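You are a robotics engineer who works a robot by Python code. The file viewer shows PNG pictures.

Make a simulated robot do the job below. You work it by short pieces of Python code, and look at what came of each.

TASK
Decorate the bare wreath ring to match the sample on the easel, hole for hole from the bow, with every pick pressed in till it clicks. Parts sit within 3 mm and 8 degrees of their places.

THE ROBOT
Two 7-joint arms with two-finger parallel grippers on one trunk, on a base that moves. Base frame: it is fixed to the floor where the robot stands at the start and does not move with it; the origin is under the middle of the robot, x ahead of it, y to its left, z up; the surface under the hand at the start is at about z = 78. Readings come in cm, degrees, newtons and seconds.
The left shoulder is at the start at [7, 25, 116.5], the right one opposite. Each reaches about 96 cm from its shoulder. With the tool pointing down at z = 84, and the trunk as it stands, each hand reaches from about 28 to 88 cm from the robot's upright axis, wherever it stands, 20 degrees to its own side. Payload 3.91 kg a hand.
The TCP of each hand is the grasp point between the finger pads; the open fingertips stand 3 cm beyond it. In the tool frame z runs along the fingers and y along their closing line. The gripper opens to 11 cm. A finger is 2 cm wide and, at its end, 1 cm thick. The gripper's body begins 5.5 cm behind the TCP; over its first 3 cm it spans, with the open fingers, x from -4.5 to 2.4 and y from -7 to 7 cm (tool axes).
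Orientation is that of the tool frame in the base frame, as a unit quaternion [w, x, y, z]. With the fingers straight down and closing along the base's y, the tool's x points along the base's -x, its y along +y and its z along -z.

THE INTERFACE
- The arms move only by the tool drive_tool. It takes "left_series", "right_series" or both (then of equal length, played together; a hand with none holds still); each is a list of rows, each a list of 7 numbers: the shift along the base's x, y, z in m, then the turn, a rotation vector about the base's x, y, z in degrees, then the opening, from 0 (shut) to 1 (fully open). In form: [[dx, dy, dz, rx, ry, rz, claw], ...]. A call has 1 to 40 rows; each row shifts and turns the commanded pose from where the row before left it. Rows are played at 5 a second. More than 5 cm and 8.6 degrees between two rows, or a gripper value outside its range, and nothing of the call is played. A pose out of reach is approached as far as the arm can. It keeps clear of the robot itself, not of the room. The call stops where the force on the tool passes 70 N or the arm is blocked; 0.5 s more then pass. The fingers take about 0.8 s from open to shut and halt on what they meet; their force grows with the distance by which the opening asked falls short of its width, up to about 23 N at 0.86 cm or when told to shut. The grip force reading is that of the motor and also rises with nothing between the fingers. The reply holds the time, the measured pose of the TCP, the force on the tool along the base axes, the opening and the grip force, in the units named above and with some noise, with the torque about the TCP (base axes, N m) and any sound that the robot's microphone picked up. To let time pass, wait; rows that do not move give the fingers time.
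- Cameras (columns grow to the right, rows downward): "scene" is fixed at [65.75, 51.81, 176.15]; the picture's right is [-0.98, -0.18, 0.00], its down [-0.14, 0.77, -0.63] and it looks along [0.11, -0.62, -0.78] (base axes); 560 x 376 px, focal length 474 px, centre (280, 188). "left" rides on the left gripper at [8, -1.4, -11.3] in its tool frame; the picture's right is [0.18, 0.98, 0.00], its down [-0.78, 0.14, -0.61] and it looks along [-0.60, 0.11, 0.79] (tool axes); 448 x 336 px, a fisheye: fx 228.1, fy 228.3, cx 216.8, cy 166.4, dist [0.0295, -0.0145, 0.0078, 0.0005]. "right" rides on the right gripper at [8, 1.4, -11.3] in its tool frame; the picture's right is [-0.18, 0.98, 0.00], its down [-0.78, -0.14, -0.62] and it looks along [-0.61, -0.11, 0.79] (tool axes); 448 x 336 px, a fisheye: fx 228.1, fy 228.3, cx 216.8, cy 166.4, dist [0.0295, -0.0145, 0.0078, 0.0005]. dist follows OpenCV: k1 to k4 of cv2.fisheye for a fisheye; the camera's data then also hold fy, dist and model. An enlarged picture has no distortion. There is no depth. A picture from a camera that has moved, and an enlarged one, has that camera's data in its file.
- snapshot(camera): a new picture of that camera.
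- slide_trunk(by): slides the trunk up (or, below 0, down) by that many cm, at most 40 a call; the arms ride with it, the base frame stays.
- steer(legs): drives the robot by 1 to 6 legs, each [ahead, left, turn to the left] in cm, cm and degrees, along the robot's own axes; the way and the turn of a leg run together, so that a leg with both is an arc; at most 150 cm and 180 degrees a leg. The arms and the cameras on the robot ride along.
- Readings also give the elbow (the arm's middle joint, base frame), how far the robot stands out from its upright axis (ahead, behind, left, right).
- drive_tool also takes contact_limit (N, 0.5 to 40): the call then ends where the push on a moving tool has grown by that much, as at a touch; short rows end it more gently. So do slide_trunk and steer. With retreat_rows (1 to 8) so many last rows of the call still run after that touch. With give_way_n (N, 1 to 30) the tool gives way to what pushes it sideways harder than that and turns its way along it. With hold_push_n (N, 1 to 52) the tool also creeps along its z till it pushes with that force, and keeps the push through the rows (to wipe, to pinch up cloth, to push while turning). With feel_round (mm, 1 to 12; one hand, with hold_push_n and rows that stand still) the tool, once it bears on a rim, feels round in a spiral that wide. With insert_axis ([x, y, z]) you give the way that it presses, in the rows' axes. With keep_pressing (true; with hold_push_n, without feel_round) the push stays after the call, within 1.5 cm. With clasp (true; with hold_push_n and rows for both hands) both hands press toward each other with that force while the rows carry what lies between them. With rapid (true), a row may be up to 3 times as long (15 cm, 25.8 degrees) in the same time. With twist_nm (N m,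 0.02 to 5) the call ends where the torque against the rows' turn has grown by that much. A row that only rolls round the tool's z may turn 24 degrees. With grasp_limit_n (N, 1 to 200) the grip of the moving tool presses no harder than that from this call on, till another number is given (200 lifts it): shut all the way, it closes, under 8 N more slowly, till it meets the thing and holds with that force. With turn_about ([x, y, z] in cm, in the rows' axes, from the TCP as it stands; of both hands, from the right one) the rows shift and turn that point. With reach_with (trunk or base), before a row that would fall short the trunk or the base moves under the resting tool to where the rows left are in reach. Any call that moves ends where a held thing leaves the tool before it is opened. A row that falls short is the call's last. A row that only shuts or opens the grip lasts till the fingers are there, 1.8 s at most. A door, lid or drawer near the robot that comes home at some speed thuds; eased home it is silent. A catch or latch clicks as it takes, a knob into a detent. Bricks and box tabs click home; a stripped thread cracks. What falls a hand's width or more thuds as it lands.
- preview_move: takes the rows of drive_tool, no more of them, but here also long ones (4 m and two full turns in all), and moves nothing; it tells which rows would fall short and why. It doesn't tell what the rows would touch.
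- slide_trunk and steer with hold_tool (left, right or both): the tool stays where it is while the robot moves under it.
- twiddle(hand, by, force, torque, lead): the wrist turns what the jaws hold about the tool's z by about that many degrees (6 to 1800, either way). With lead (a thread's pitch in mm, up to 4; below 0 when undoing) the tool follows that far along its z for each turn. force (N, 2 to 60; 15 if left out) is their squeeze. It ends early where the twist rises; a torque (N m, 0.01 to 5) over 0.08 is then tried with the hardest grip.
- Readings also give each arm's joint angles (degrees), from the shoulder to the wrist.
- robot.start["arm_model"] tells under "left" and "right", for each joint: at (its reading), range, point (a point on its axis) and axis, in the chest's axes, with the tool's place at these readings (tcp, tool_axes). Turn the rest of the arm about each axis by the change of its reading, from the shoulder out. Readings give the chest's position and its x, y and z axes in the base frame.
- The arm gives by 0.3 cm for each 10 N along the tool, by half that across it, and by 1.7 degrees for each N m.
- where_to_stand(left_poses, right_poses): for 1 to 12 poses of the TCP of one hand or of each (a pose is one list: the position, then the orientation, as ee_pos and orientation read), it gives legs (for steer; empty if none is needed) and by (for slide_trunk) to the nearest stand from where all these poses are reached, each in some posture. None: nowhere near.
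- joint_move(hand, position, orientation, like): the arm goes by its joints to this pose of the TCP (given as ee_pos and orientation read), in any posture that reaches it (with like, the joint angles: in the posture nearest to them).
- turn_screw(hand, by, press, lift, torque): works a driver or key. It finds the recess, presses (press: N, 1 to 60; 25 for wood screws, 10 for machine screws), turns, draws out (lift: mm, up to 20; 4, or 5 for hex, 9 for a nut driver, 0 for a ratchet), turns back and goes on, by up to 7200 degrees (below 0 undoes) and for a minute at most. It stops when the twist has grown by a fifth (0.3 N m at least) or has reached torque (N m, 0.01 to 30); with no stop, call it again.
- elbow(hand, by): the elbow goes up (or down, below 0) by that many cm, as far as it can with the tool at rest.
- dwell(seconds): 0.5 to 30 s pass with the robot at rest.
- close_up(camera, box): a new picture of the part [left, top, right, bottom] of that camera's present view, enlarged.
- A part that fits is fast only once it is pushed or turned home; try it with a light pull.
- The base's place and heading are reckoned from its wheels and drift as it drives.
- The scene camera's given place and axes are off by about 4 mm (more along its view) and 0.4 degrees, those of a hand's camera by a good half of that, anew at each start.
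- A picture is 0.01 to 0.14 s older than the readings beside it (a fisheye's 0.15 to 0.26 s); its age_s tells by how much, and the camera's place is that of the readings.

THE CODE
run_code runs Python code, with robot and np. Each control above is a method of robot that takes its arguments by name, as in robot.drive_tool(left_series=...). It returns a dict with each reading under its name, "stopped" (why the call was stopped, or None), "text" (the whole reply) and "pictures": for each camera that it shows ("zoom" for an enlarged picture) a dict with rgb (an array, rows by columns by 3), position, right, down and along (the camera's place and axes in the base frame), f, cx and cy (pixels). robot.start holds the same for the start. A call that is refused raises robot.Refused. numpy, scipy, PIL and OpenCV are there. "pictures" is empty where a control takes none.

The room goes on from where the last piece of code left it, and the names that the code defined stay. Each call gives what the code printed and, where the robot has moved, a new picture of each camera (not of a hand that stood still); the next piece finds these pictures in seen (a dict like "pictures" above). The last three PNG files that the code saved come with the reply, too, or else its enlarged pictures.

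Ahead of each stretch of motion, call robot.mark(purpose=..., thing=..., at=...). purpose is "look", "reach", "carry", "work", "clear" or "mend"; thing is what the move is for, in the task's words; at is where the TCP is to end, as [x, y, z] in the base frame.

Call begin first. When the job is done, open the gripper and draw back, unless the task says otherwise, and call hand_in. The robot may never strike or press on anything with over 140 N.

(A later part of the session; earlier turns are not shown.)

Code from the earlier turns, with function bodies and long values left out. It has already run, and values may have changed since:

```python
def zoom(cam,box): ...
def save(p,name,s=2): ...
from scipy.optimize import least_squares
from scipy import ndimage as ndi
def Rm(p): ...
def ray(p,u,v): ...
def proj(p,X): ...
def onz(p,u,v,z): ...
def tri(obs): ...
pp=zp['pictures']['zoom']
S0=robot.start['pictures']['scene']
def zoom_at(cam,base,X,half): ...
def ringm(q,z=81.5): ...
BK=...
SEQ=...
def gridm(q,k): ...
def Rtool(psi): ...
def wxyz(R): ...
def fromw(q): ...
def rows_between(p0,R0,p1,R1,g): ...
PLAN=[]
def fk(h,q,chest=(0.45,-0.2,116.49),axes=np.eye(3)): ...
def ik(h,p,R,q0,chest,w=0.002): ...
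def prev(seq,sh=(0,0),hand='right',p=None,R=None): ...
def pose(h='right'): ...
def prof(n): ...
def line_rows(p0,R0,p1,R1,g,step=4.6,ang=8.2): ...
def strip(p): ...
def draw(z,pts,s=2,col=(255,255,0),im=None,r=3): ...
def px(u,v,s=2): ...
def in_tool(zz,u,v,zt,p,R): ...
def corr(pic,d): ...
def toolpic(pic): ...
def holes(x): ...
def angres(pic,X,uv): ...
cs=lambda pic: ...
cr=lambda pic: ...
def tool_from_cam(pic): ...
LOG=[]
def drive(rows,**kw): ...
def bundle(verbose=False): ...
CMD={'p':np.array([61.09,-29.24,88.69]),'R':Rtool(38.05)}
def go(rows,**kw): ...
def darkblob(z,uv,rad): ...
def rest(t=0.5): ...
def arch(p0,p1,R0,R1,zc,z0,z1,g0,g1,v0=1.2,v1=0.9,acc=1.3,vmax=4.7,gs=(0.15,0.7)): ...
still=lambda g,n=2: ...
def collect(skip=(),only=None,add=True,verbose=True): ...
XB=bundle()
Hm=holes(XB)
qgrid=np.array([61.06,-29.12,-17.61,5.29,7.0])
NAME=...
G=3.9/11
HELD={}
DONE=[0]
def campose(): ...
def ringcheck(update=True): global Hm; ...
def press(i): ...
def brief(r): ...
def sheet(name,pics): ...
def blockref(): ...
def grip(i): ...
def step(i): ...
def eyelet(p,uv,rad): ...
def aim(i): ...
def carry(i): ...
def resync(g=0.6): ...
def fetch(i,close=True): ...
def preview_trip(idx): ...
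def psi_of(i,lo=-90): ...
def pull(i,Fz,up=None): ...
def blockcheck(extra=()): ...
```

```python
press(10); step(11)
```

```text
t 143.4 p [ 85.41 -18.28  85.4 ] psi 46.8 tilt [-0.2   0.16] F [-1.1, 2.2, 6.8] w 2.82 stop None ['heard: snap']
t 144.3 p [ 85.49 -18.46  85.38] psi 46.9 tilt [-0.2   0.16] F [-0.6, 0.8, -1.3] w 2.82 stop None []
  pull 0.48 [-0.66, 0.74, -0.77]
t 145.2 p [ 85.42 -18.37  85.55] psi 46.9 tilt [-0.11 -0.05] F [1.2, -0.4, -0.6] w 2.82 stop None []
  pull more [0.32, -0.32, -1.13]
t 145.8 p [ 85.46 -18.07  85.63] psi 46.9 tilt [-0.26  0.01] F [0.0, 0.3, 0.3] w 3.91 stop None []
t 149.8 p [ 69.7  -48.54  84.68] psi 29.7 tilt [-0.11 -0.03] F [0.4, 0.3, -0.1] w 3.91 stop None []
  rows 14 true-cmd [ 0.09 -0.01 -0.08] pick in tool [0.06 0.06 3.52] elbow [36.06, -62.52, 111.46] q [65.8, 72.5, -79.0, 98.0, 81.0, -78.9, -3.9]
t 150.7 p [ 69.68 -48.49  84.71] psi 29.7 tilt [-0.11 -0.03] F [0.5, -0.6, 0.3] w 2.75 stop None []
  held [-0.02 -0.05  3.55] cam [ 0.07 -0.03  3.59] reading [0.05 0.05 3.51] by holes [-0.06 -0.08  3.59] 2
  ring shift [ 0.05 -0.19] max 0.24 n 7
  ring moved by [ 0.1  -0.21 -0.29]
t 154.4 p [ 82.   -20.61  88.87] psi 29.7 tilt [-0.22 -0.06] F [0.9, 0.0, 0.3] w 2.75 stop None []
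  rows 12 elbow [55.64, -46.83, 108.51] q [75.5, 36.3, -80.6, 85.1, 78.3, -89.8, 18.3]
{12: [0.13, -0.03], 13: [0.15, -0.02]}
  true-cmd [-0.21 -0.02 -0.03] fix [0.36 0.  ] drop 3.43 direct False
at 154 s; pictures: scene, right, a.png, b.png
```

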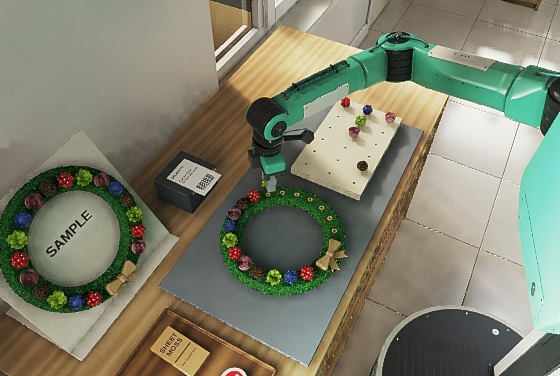

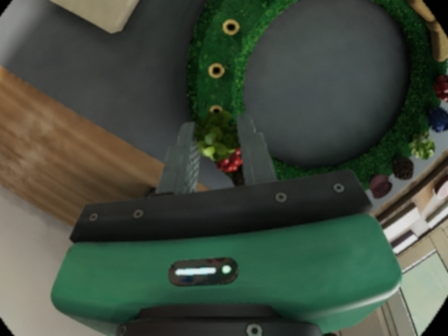

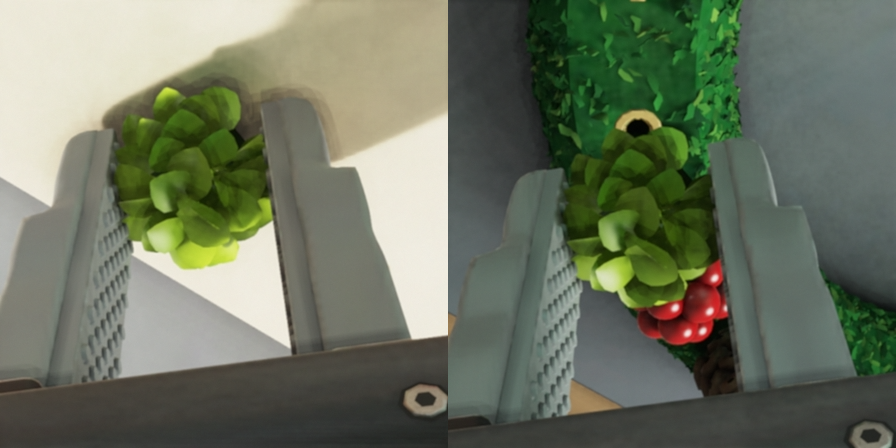

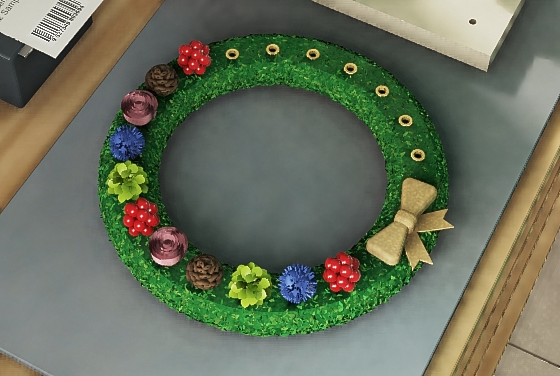

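```python
print(onz(cr(HELD['hov']),190,131,Hm[11][2])-Hm[11])
HELD['fix']=np.array([0.3,-0.02]); press(11); step(12)
```

```text
[ 0.09 -0.05  0.  ]
t 156.6 p [ 82.41 -20.77  85.42] psi 29.9 tilt [-0.11 -0.03] F [-0.5, 1.5, 4.0] w 2.75 stop None ['heard: snap']
t 157.4 p [ 82.58 -20.89  85.36] psi 29.7 tilt [-0.05 -0.25] F [0.1, 0.3, -2.0] w 2.75 stop None []
  pull 0.37 [0.3, 0.28, -2.15]
t 158.2 p [ 82.57 -20.84  85.54] psi 29.7 tilt [-0.14  0.08] F [0.6, 0.3, -0.6] w 3.87 stop None []
t 161.8 p [ 62.93 -46.34  84.82] psi 12.4 tilt [-0.14  0.22] F [-0.1, 0.1, -0.6] w 3.87 stop None []
  rows 13 true-cmd [-0.06  0.06  0.08] pick in tool [-0.04 -0.08  3.68] elbow [31.38, -63.99, 113.05] q [63.0, 79.9, -79.5, 111.5, 79.7, -76.7, 20.0]
t 162.4 p [ 62.92 -46.35  84.85] psi 12.4 tilt [-0.13  0.1 ] F [1.3, -1.8, 0.8] w 2.85 stop None []
  held [-0.16 -0.17  3.71] cam [-0.1  -0.12  3.76] reading [-0.01 -0.02  3.65] by holes [-0.21 -0.22  3.76] 2
  ring shift [ 0.16 -0.22] max 0.25 n 6
  ring moved by [ 0.12 -0.19  0.27]
t 166.0 p [ 78.59 -22.25  88.61] psi 12.4 tilt [-0.14  0.22] F [0.4, 0.2, 0.2] w 2.85 stop None []
  rows 12 elbow [53.27, -49.79, 108.05] q [74.1, 41.3, -79.7, 92.9, 78.2, -90.1, 38.2]
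{13: [-0.11, 0.05], 14: [-0.08, 0.05]}
  true-cmd [-0.26 -0.04 -0.16] fix [0.19 0.08] drop 3.08 direct False
at 166 s; pictures: scene, right, a.png, b.png
```

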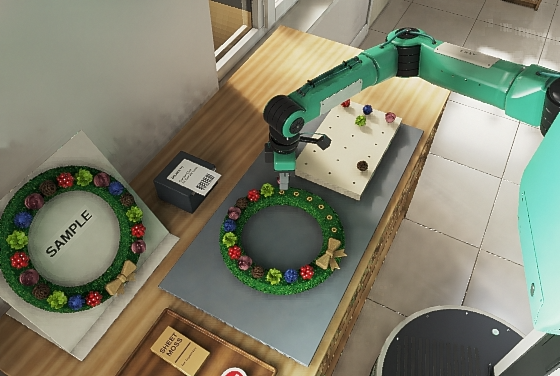

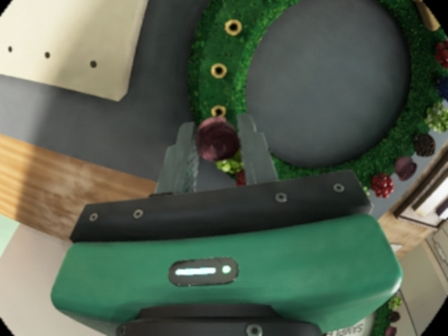

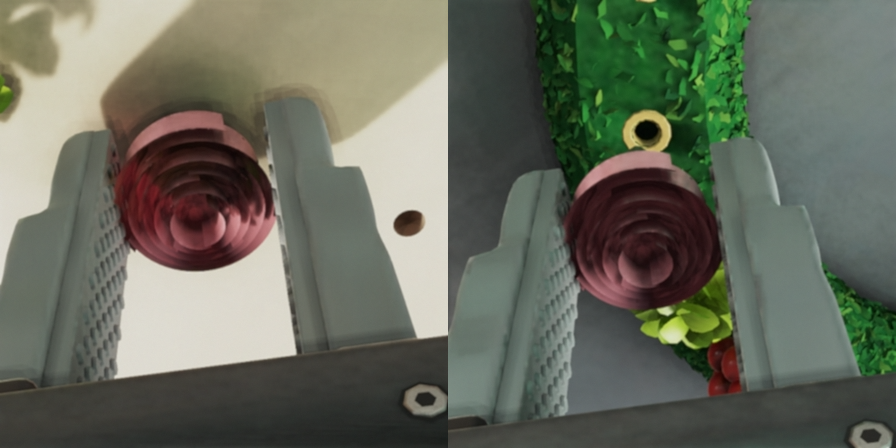

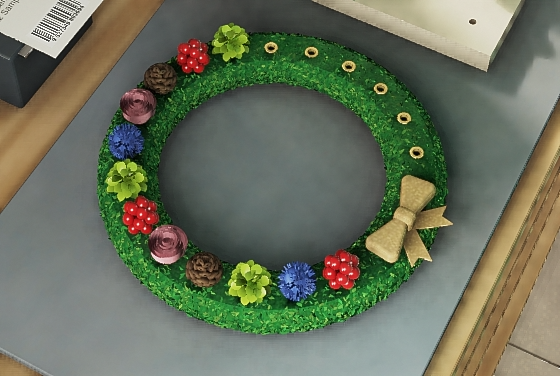

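```python
def ringctr():
    r=least_squares(lambda c:np.linalg.norm(Hm[:,:2]-c,axis=1)-XB[16],XB[12:14]); return r.x
def inward(i,d=0.07):
    u=ringctr()-Hm[i][:2]; HELD['fix']=HELD['fix']+d*u/np.linalg.norm(u)
print(ringctr()-XB[12:14],onz(cr(HELD['hov']),199,131,Hm[12][2])-Hm[12])
inward(12); press(12); step(13)
```

```text
[ 0.35 -0.52] [-0.19  0.04  0.  ]
t 168.2 p [ 79.05 -22.05  85.34] psi 12.6 tilt [-0.15  0.33] F [-0.8, 0.8, 3.4] w 2.88 stop None ['heard: snap']
t 169.0 p [ 79.   -22.13  85.7 ] psi 12.6 tilt [-0.14  0.22] F [-0.5, 1.0, -0.8] w 2.84 stop None []
  pull 0.35 [0.35, 0.86, -0.97]
t 169.6 p [ 78.96 -22.14  85.73] psi 12.6 tilt [-0.25  0.2 ] F [-1.0, 0.4, -0.4] w 3.93 stop None []
t 173.6 p [ 59.6  -56.51  84.72] psi -4.5 tilt [-0.11  0.  ] F [-0.4, 0.5, 0.3] w 3.93 stop None []
  rows 15 true-cmd [-0.13  0.04 -0.04] pick in tool [-0.14 -0.02  3.56] elbow [25.47, -64.98, 115.9] q [60.0, 89.3, -79.1, 105.6, 84.4, -71.7, 21.8]
t 174.2 p [ 59.58 -56.56  84.73] psi -4.7 tilt [-0.22  0.12] F [0.4, -0.3, -0.1] w 2.77 stop None []
  held [-0.16 -0.13  3.56] cam [-0.14 -0.03  3.58] reading [-0.15  0.12  3.53] by holes [-0.16 -0.21  3.58] 3
  ring shift [ 0.05 -0.06] max 0.07 n 5
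  ring moved by [ 0.04 -0.05  0.08]
t 178.3 p [ 75.09 -22.32  88.65] psi -4.7 tilt [-0.23  0.01] F [0.1, 0.1, -0.6] w 2.76 stop None []
  rows 14 elbow [51.98, -51.48, 107.85] q [72.6, 44.3, -79.2, 100.0, 77.6, -90.6, 59.3]
{13: [0.12, 0.01], 14: [0.14, 0.01], 15: [0.15, 0.0]}
  true-cmd [ 0.07  0.05 -0.1 ] fix [ 0.07 -0.04] drop 3.28 direct True
at 178 s; pictures: scene, right, a.png, b.png
```

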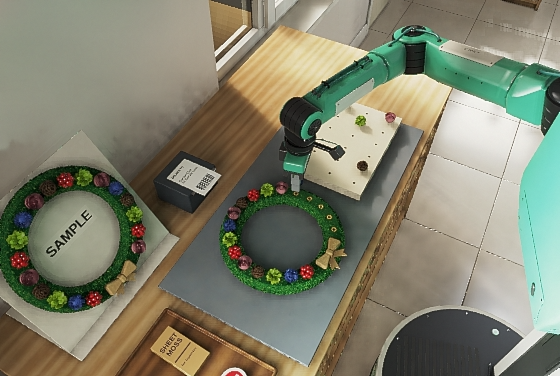

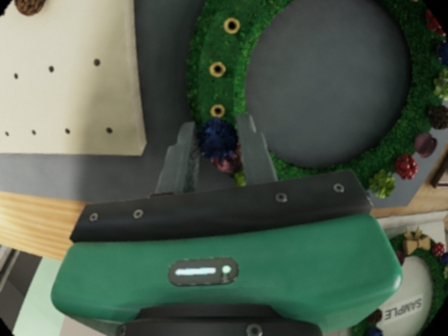

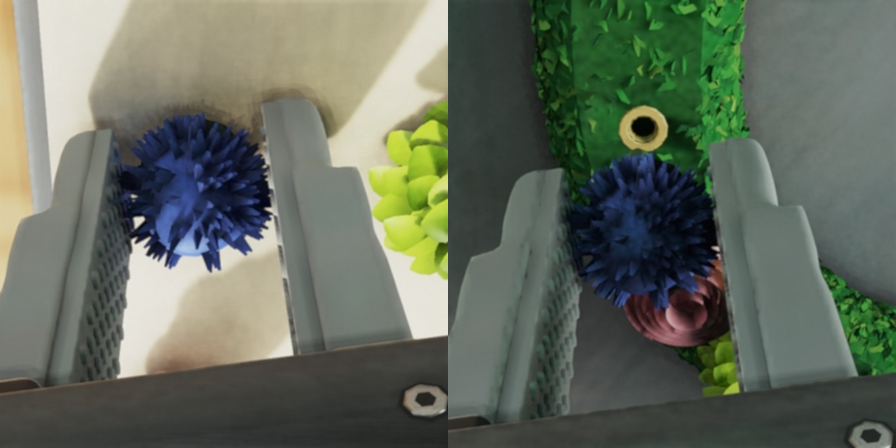

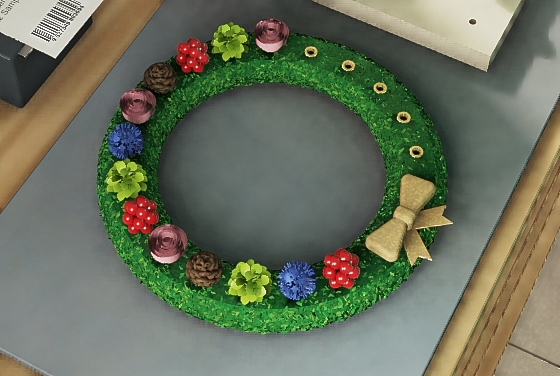

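```python
def pull(i,Fz,up=None):
    if up is None: up=float(np.clip(Fz,2,12))*0.038+0.26
    r=go([[0,0,up/100,0,0,0,0]]+still(0,3)); F=r['right_mean force']; print('  pull',round(up,2),F)
    if F[2]>-0.9:
        r=go([[0,0,0.0018,0,0,0,0]]+still(0,3)); F=r['right_mean force']; print('  pull more',F)
    assert F[2]<-0.9,'no hold felt'
    DONE.append(i)
inward(13); press(13); step(14)
```

```text
t 180.3 p [ 75.21 -22.19  85.41] psi -4.7 tilt [-0.11  0.12] F [-0.8, 0.5, 2.2] w 2.76 stop None ['heard: snap']
t 181.2 p [ 75.25 -22.32  85.56] psi -4.7 tilt [-0.11  0.12] F [0.1, -0.4, -0.8] w 2.76 stop None []
  pull 0.34 [-0.16, 0.06, -1.37]
t 181.8 p [ 75.25 -22.27  85.6 ] psi -4.7 tilt [-0.22  0.12] F [0.6, -0.7, 1.1] w 3.87 stop None []
t 184.6 p [ 59.55 -34.23  84.73] psi -21.8 tilt [-0.13 -0.09] F [-1.3, -0.2, 0.0] w 3.87 stop None []
  rows 11 true-cmd [0.09 0.01 0.01] pick in tool [ 0.07 -0.03  3.61] elbow [36.12, -62.57, 110.11] q [62.5, 71.7, -80.5, 124.3, 73.5, -81.3, 75.0]
t 185.1 p [ 59.54 -34.23  84.76] psi -21.8 tilt [-0.13 -0.09] F [-0.6, 0.2, -0.5] w 2.83 stop None []
  held [ 0.06 -0.02  3.64] cam [ 0.03 -0.1   3.72] reading [0.08 0.05 3.56] by holes None 0
  ring shift [ 0.03 -0.05] max 0.05 n 4
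t 187.9 p [ 71.71 -21.39  88.82] psi -21.8 tilt [-0.13 -0.09] F [-0.6, -0.1, 0.2] w 2.83 stop None []
  rows 10 elbow [50.7, -52.17, 107.69] q [71.3, 46.0, -79.0, 106.6, 77.0, -91.3, 81.0]
{14: [0.17, 0.06], 15: [0.18, 0.05], 16: [0.18, 0.05]}
  true-cmd [-0.01  0.13  0.07] fix [ 0.22 -0.06] drop 3.36 direct True
at 188 s; pictures: scene, right, a.png, b.png
```

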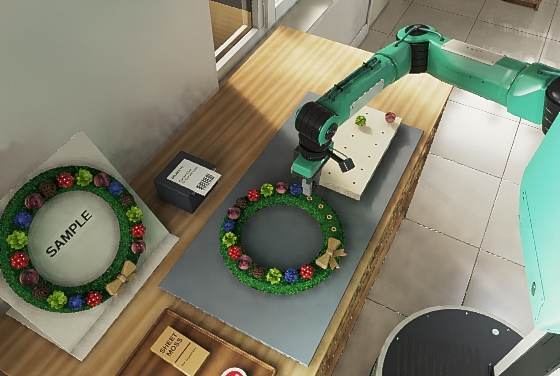

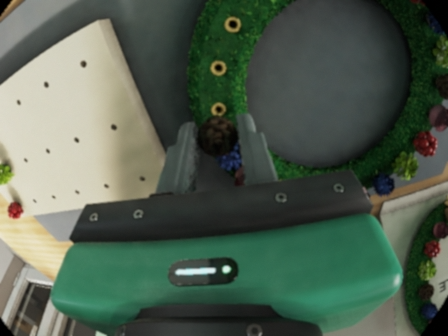

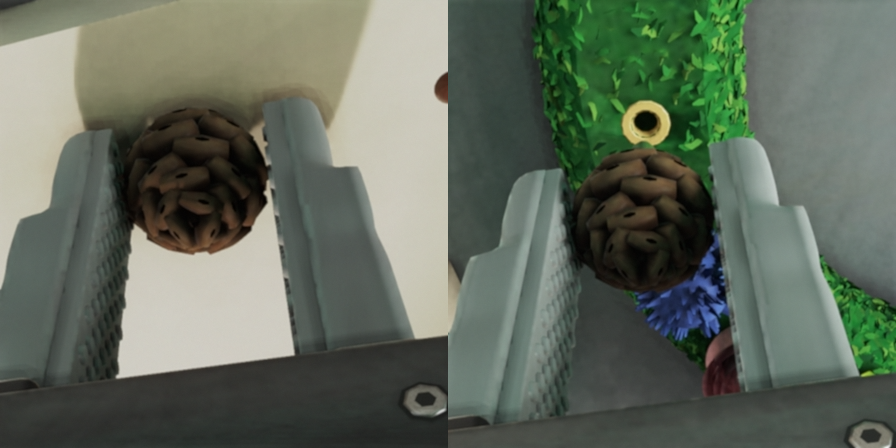

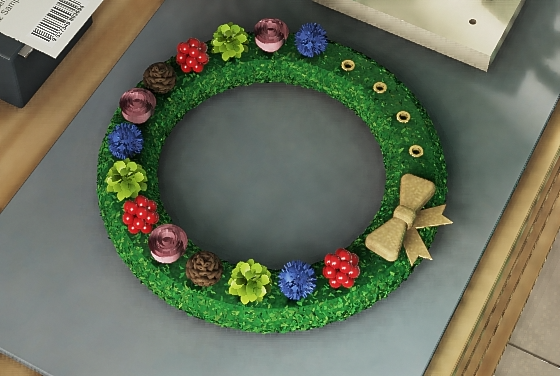

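```python
HELD['fix']=HELD['fix']*[0.8,1]; inward(14); press(14); print(preview_trip([15,16]),preview_trip([17])); step(15)
```

```text
t 190.0 p [ 71.86 -21.48  85.49] psi -21.7 tilt [-0.25 -0.07] F [-4.5, -0.5, 7.0] w 2.83 stop None ['heard: snap']
t 190.9 p [ 71.79 -21.48  85.54] psi -21.7 tilt [-0.42 -0.39] F [-0.4, -0.1, -2.0] w 2.83 stop None []
  pull 0.53 [-0.52, 0.05, -1.89]
every row is in reach every row is in reach
t 191.6 p [ 71.88 -21.48  85.72] psi -21.7 tilt [0.02 0.11] F [-0.2, -0.5, -0.1] w 3.9 stop None []
t 195.4 p [ 61.31 -51.5   84.87] psi -39.2 tilt [-0.03  0.25] F [-0.3, 0.4, 1.3] w 3.9 stop None []
  rows 13 true-cmd [-0.01 -0.    0.08] pick in tool [-0.02  0.01  3.68] elbow [28.25, -64.6, 113.98] q [58.5, 85.0, -76.0, 108.7, 81.9, -74.2, 63.8]
t 196.0 p [ 61.35 -51.46  84.95] psi -39.2 tilt [-0.14  0.29] F [0.2, 0.4, -0.7] w 2.81 stop None []
  held [-0.08 -0.06  3.74] cam [-0.09 -0.03  3.73] reading [0.02 0.02 3.75] by holes [-0.1  -0.08  3.73] 3
  ring shift [ 0.07 -0.09] max 0.1 n 3
  ring moved by [ 0.05 -0.06  0.21]
t 199.8 p [ 68.67 -19.28  88.86] psi -39.2 tilt [-0.07  0.15] F [-0.3, 0.4, 0.2] w 2.81 stop None []
  rows 13 elbow [51.16, -52.08, 106.57] q [70.3, 45.6, -78.5, 111.9, 76.3, -92.2, 103.9]
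{15: [-0.05, 0.15], 16: [0.0, 0.12], 17: [0.01, 0.12]}
  true-cmd [0.06 0.31 0.01] fix [-0.1  -0.18] drop 3.26 direct True
at 200 s; pictures: scene, right, a.png, b.png
```

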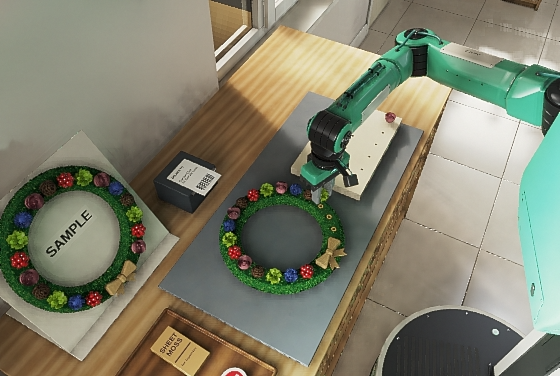

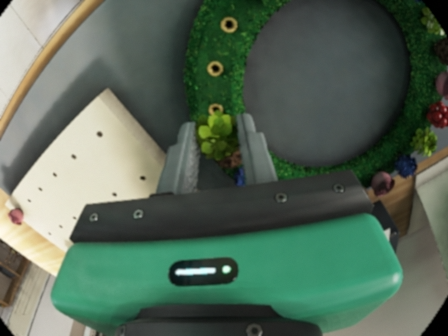

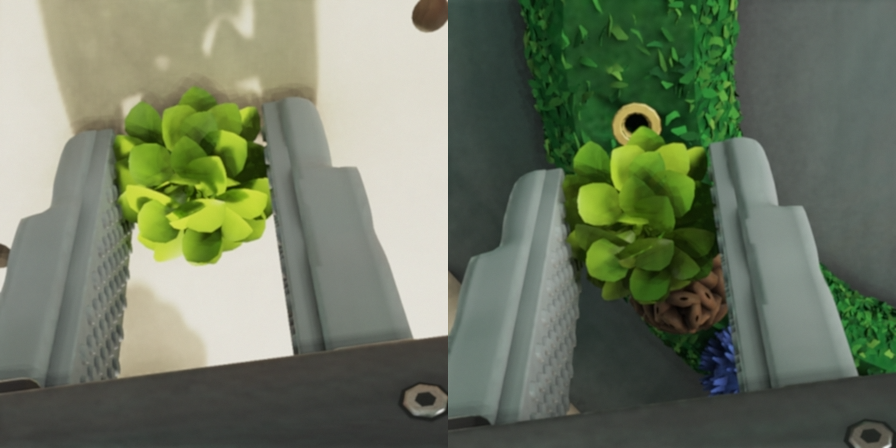

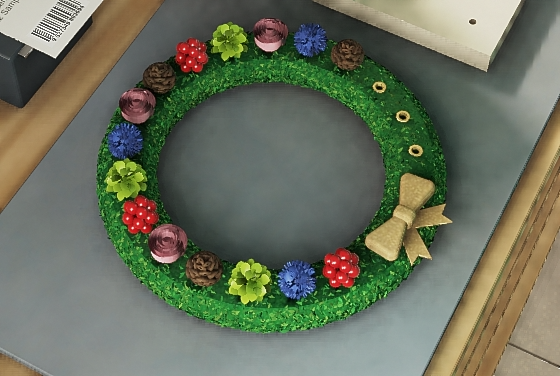

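```python
HELD['fix']=np.array([-0.07,-0.2]); inward(15); press(15); step(16)
```

```text
t 201.9 p [ 68.69 -19.57  85.42] psi -39.2 tilt [-0.03  0.25] F [3.6, 2.7, 6.6] w 2.81 stop None ['heard: snap']
t 202.8 p [ 68.62 -19.66  85.75] psi -39.0 tilt [-0.4 -0.1] F [-0.4, 0.3, -2.0] w 2.81 stop None []
  pull 0.51 [0.04, -0.15, -2.45]
t 203.4 p [ 68.6  -19.61  85.8 ] psi -39.2 tilt [ 0.07 -0.15] F [0.9, 0.1, -1.2] w 3.89 stop None []
t 207.7 p [ 66.54 -58.53  84.83] psi -55.9 tilt [-0.2   0.11] F [0.2, -0.4, 0.6] w 3.89 stop None []
  rows 15 true-cmd [0.16 0.08 0.05] pick in tool [ 0.   -0.17  3.66] elbow [31.01, -64.07, 113.27] q [60.8, 80.4, -75.3, 92.2, 84.8, -76.2, 67.8]
t 208.3 p [ 66.53 -58.58  84.83] psi -55.9 tilt [-0.2   0.11] F [0.4, 0.4, 0.8] w 2.79 stop None []
  held [-0.04 -0.15  3.63] cam [-0.1  -0.29  3.63] reading [ 0.06 -0.09  3.63] by holes [-0.05 -0.13  3.63] 2
  ring shift [-0.09 -0.2 ] max 0.2 n 2
t 212.8 p [ 66.24 -16.82  88.58] psi -55.9 tilt [0.21 0.15] F [0.1, 0.1, -0.2] w 2.79 stop None []
  rows 15 elbow [51.62, -50.99, 106.1] q [69.0, 43.5, -78.7, 115.6, 74.7, -93.2, 126.3]
{16: [-0.01, -0.02], 17: [0.03, -0.12]}
  true-cmd [ 0.13  0.12 -0.21] fix [-0.13 -0.16] drop 3.12 direct True
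at 213 s; pictures: scene, right, a.png, b.png
```

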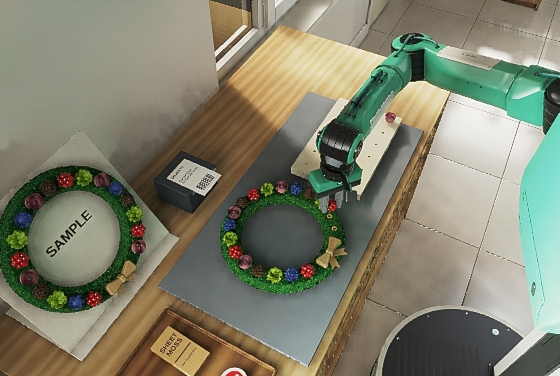

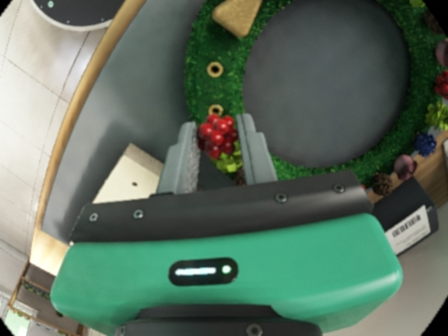

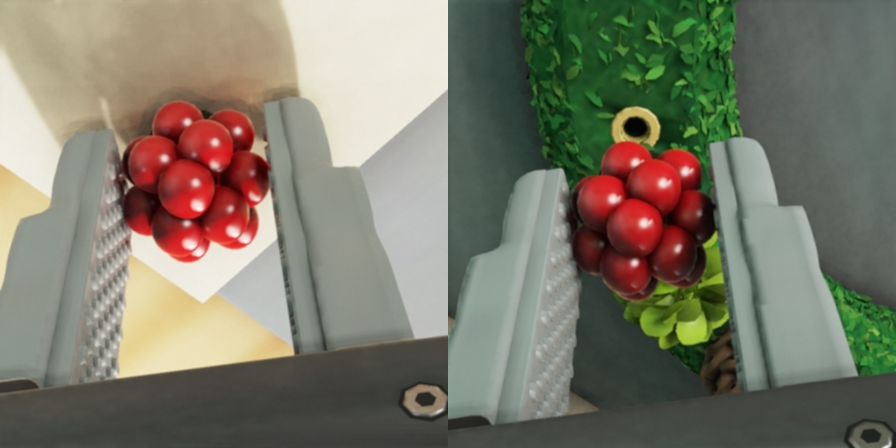

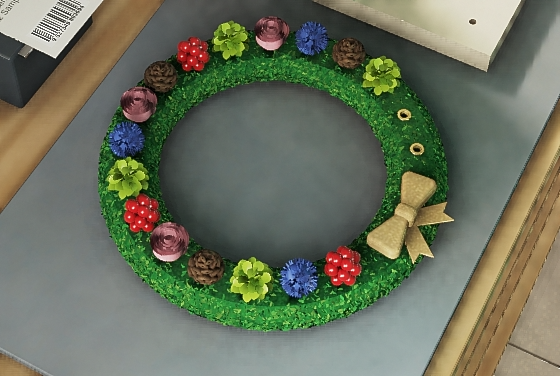

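```python
d=(onz(cr(HELD['hov']),187.5,129.5,Hm[16][2])-Hm[16])[:2]; print(d)
HELD['fix']=HELD['fix']+0.6*(np.clip(d,-0.2,0.2)-np.array([-0.01,-0.02])); Hm=Hm+[-0.09,-0.2,0]
inward(16,0.1); print(HELD['fix']); press(16); print(preview_trip([17])); step(17)
```

```text
[ 0.01 -0.07]
[-0.04 -0.14]
t 215.0 p [ 66.15 -16.78  85.43] psi -55.9 tilt [0. 0.] F [-1.0, 2.1, 0.5] w 2.79 stop None ['heard: snap']
t 215.8 p [ 66.2  -16.95  85.7 ] psi -55.9 tilt [-0.36 -0.2 ] F [-0.4, 0.2, -3.0] w 2.79 stop None []
  pull 0.34 [-0.07, -0.14, -2.6]
every row is in reach
t 216.5 p [ 66.09 -16.92  85.71] psi -55.9 tilt [ 0.1  -0.05] F [0.6, -0.5, -1.1] w 3.88 stop None []
t 220.6 p [ 53.01 -54.5   84.86] psi -73.1 tilt [-0.28  0.2 ] F [-0.6, -0.2, 0.4] w 3.88 stop None []
  rows 15 true-cmd [-0.06 -0.01  0.09] pick in tool [-0.03  0.07  3.69] elbow [20.32, -64.97, 118.63] q [59.5, 97.6, -83.0, 116.9, 82.9, -67.6, 94.1]
t 221.2 p [ 53.   -54.53  84.87] psi -73.0 tilt [-0.28  0.2 ] F [-0.4, 0.3, -1.0] w 2.83 stop None []
  held [-0.08  0.06  3.7 ] cam [-0.16  0.06  3.73] reading [0.15 0.13 3.67] by holes [-0.11  0.05  3.73] 3
  ring shift [-0.03 -0.02] max 0.03 n 1
t 225.5 p [ 64.36 -13.39  88.64] psi -73.2 tilt [0.07 0.09] F [-0.1, 0.7, 0.9] w 2.83 stop None []
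  rows 15 elbow [53.12, -48.76, 104.99] q [68.9, 39.6, -79.1, 117.4, 74.3, -94.7, 148.8]
{17: [-0.01, 0.25]}
  true-cmd [-0.11  0.25  0.04] fix [ 0.09 -0.02] drop 3.2 direct True
at 225 s; pictures: scene, right, a.png, b.png
```

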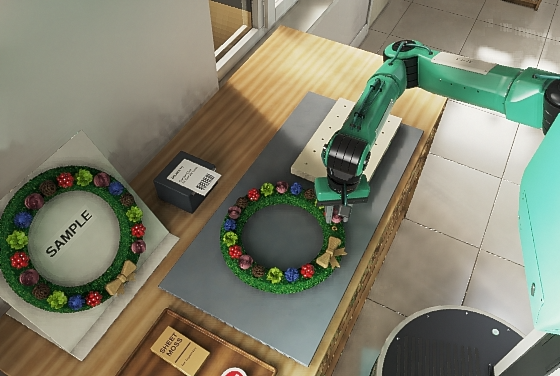

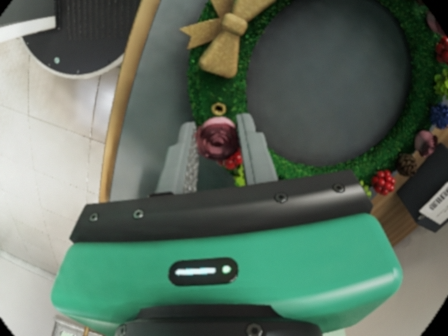

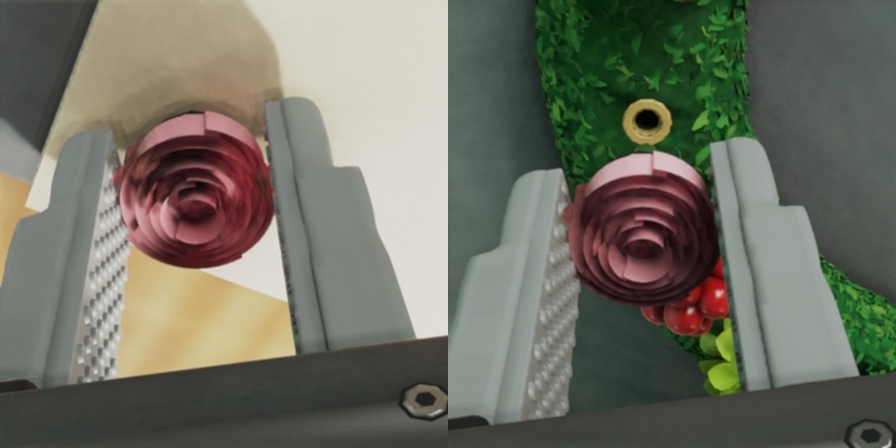

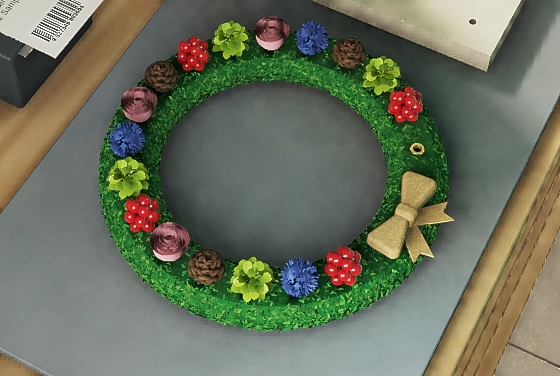

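```python
inward(17,0.05); press(17)
end=np.array([60,-15,103.])
robot.mark(purpose='clear',thing='pink rose pick',at=[float(x) for x in end])
r=go(still(G,1)); assert r['right_grip_width']>3.5; resync()
rows=[[0,0,0.011,0,0,0,G],[0,0,0.019,0,0,0,G]]; p1=CMD['p']+[0,0,3.0]
rv=np.degrees((Rtool(0)*CMD['R'].inv()).as_rotvec()); n=11; s=np.diff(np.r_[0,prof(n)]); wz=np.linspace(2.0,0.5,n); wz/=wz.sum(); d=(end-p1)/100
rows+=[[d[0]*s[k],d[1]*s[k],d[2]*wz[k],*(rv*s[k]),min(1,G+(1-G)*k/7)] for k in range(n)]
r=go(rows+still(1.0,2))
F1=zoom('scene',[205,172,365,307]); F2=zoom('scene',[0,150,160,330]); save(F1,'a.png'); save(F2,'b.png'); save(zoom('right',[110,40,350,215]),'c.png')
```

```text
t 227.5 p [ 64.58 -13.42  85.57] psi -73.0 tilt [-0.34  0.11] F [-2.8, 1.0, 6.1] w 2.83 stop None ['heard: snap']
t 228.4 p [ 64.65 -13.6   85.76] psi -73.1 tilt [-0.51  0.09] F [-0.9, 0.7, -3.5] w 2.83 stop None []
  pull 0.49 [0.09, -0.12, -2.73]
t 229.0 p [ 64.71 -13.38  85.81] psi -73.0 tilt [-0.25  0.04] F [0.2, -1.0, 0.7] w 3.95 stop None []
t 232.1 p [ 59.89 -15.21 102.97] psi -0.1 tilt [-0.11 -0.11] F [0.4, -0.4, 0.1] w 10.96 stop None []
at 232 s; pictures: scene, right, a.png, b.png, c.png
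```

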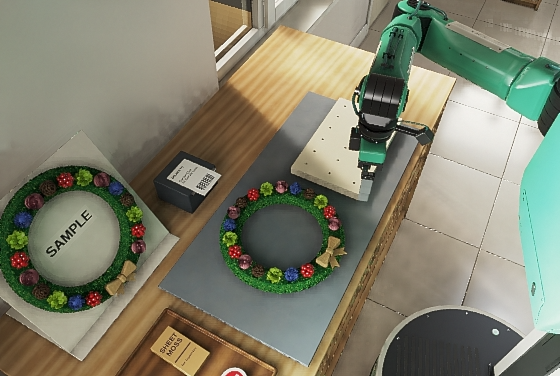

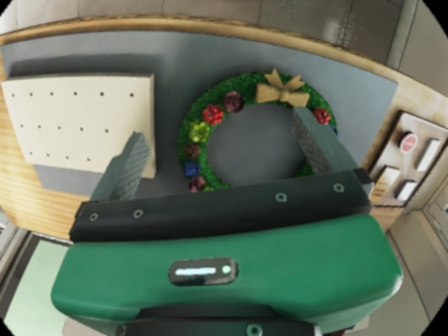

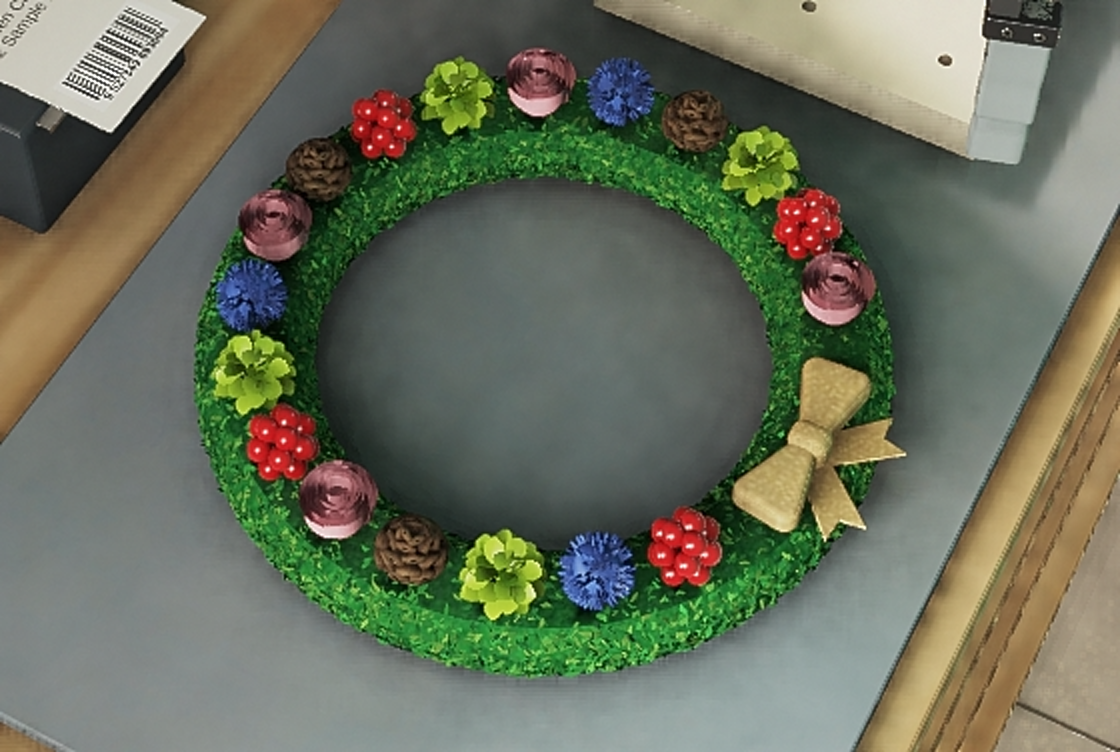

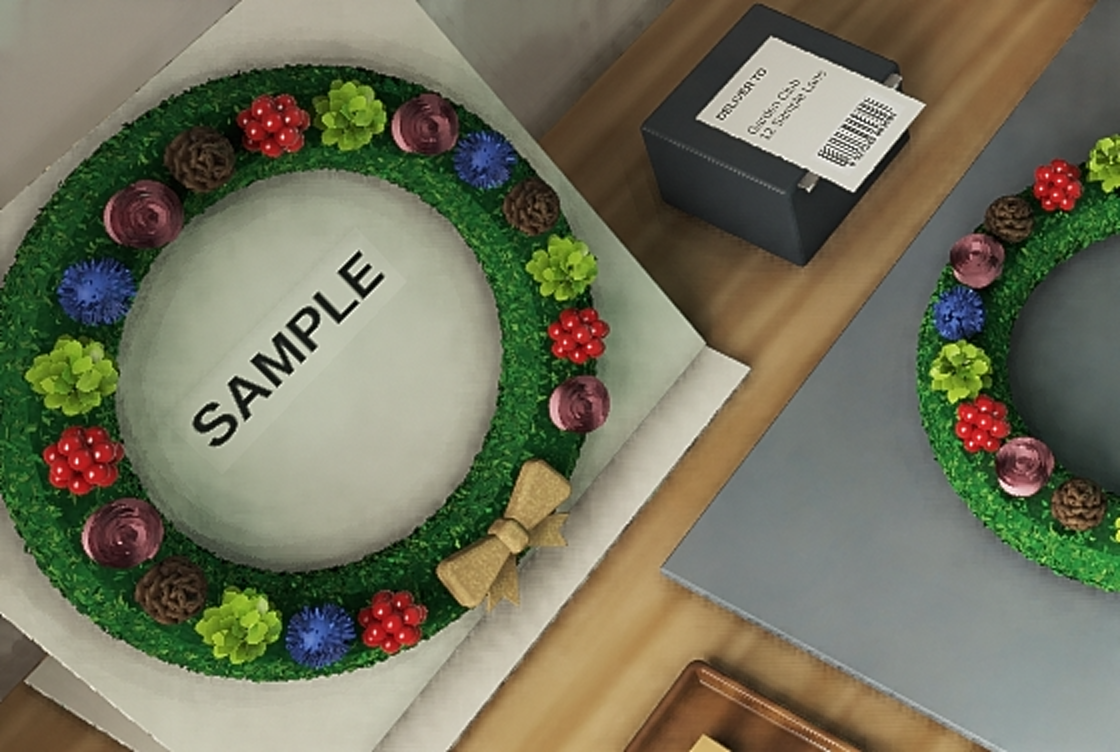

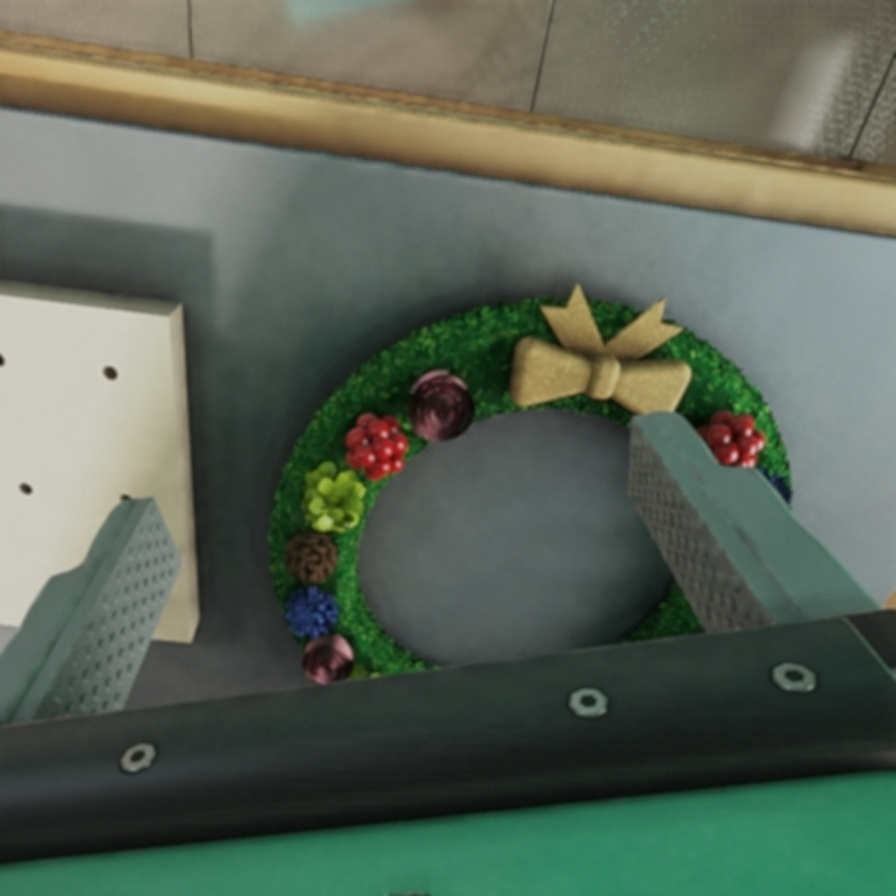

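```python
def mask(im,t):
    R_,G_,B_=[im[...,k].astype(float) for k in range(3)]
    if t=='red': return (R_>1.9*G_)&(R_>60)&(R_>1.7*B_)
    if t=='blue': return (B_>1.25*G_)&(B_>1.4*R_)&(B_>40)
    if t=='green': return (G_>105)&(R_>0.62*G_)&(B_<0.5*G_)&(R_<G_)
    if t=='cone': return (R_>1.08*G_)&(G_>B_*1.05)&(R_<140)&(R_<1.9*G_)
    if t=='rose': return (R_>1.15*G_)&(B_>0.95*G_)&(B_<R_)&(R_<2.6*G_)
def headc(z,X,t):
    c=proj(z,X); rad=1.85*z['f']/(Rm(z)@(X-z['position']))[2]; yy,xx=np.mgrid[:z['rgb'].shape[0],:z['rgb'].shape[1]]
    m=mask(z['rgb'],t)&((xx-c[0])**2+(yy-c[1])**2<rad**2); m=ndi.binary_opening(ndi.binary_fill_holes(ndi.binary_closing(m,iterations=2)),iterations=3)
    lab,n=ndi.label(m); k=np.argmax(ndi.sum(m,lab,range(1,n+1)))+1; return np.argwhere(lab==k)[:,::-1].mean(0)
pk=cs(pp); hz={}
for t in NAME:
    hs=[]
    for k,v in BK.items():
        if v[0]==t and k!=(5,0):
            g=gridm(qgrid,k); uv=headc(pk,np.r_[g,82.7],t); hs.append(least_squares(lambda h:proj(pk,np.r_[g,81.2+h[0]])-uv,[1.5]).x[0])
    hz[t]=np.mean(hs); print(t,np.round(hs,2))
C=[]
for i in range(18):
    X=Hm[i]+[0,0,hz[SEQ[i]]]; z=cs(zoom_at('scene',cs(S0),X,(46,31))); C.append(onz(z,*headc(z,X,SEQ[i]),X[2])[:2])
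C=np.array(C)
def rm(q): a_=np.radians(q[2]-360/21*np.arange(18)); return np.c_[q[0]+XB[16]*np.cos(a_),q[1]+XB[16]*np.sin(a_)]
r_=least_squares(lambda q:(rm(q)-C).ravel(),[76.4,-10,128]); print('ring moved',r_.x-XB[[12,13,15]]); print(r_.fun.reshape(-1,2).T)
print('snaps heard',sum('snap' in l['text'] for l in LOG),'stops',[l['stopped'] for l in LOG if l['stopped']],'other sounds',{x for l in LOG for x in l['text'].split('\n') if x.startswith('heard')})
save(zoom('scene',[212,175,290,228]),'a.png'); save(zoom('scene',[270,175,348,228]),'b.png'); save(zoom('scene',[215,225,325,298]),'c.png')
```

```text
red [1.47 1.45 1.42 1.41]
blue [1.55 1.55 1.49]
green [1.48 1.49 1.48 1.48]
cone [1.14 1.34 1.21]
rose [1.64 1.68 1.65]
ring moved [ 0.49 -0.95 -0.94]
[[ 0.    0.05 -0.02 -0.07  0.06  0.03 -0.04  0.03 -0.02 -0.1   0.02 -0.04  0.02  0.02 -0.04  0.03 -0.01  0.09]
 [-0.07  0.   -0.11  0.04  0.14 -0.09 -0.07  0.01  0.07  0.09 -0.07 -0.09  0.08  0.03  0.11 -0.08 -0.05  0.07]]
snaps heard 18 stops [] other sounds {'heard: snap'}
at 232 s; pictures: a.png, b.png, c.png
```

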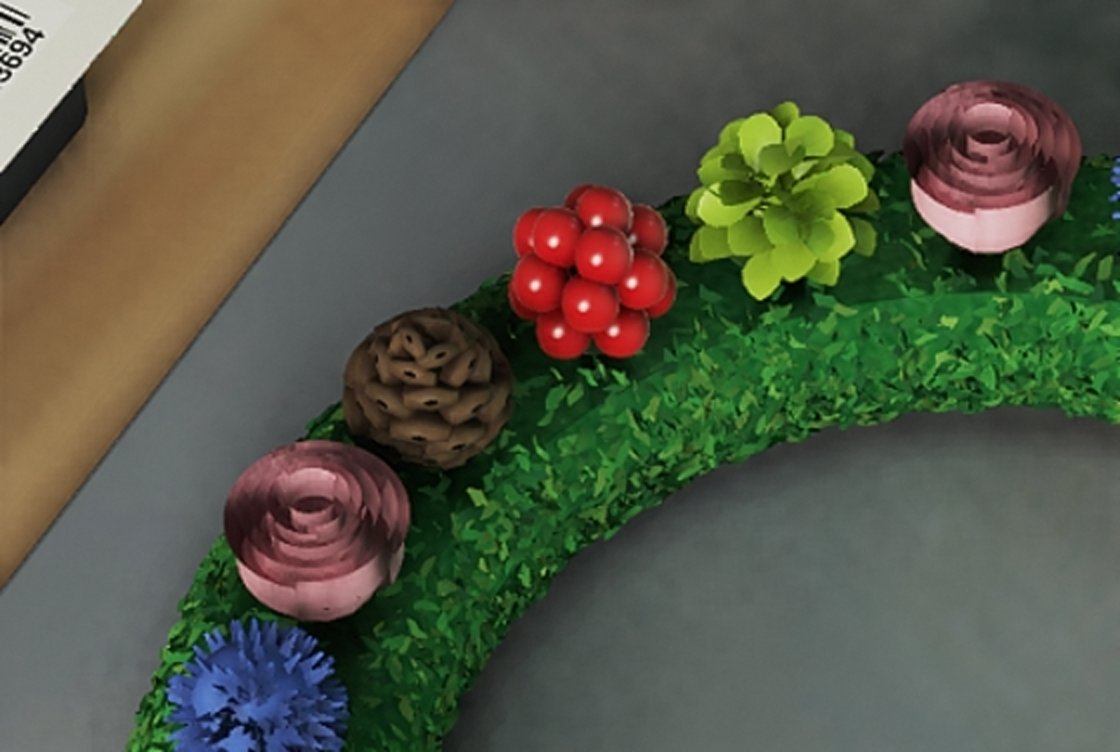

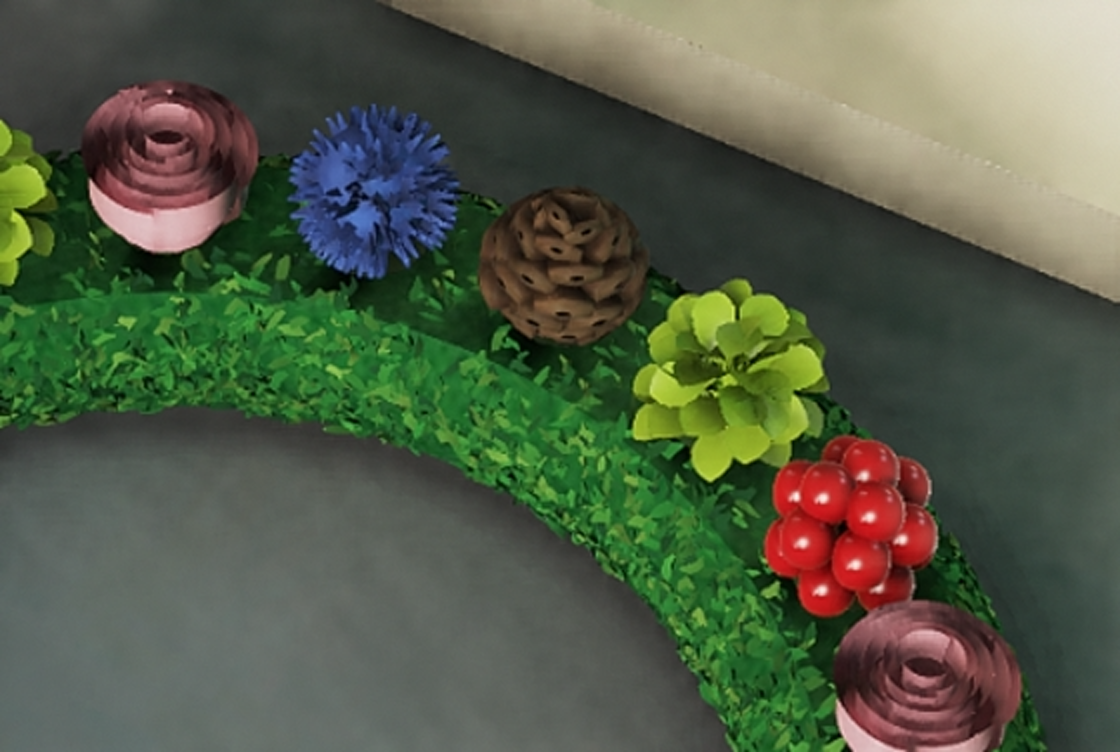

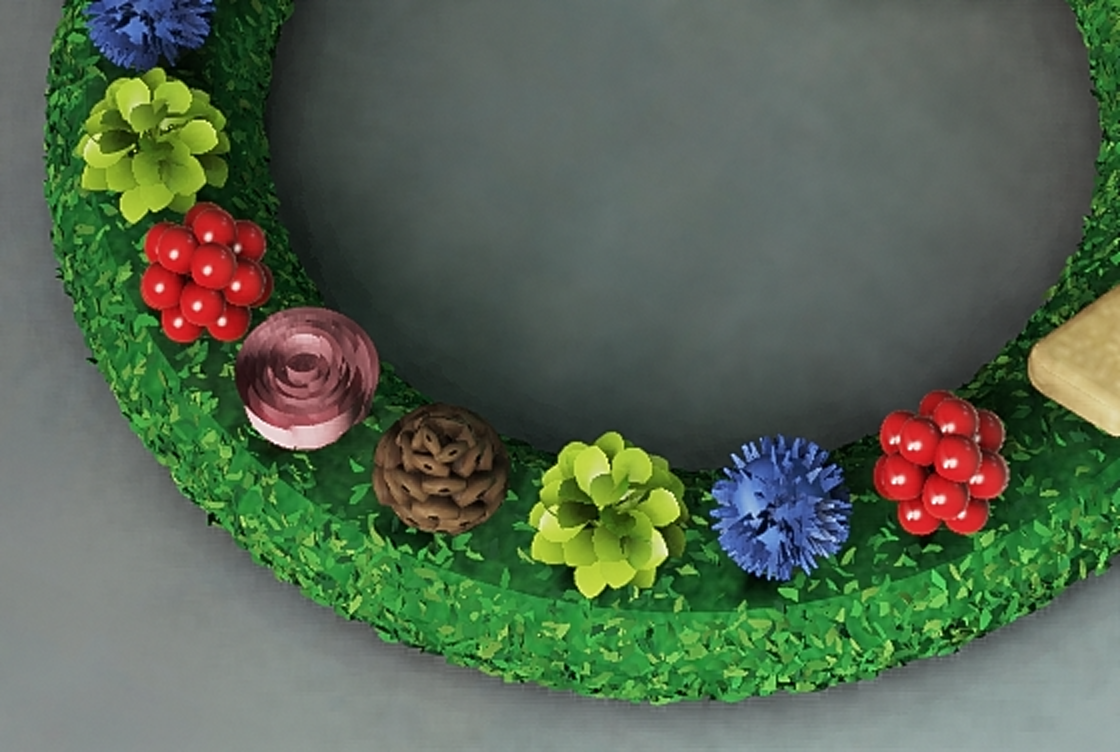

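Request:
hand_in()

```text
Handed in.
```

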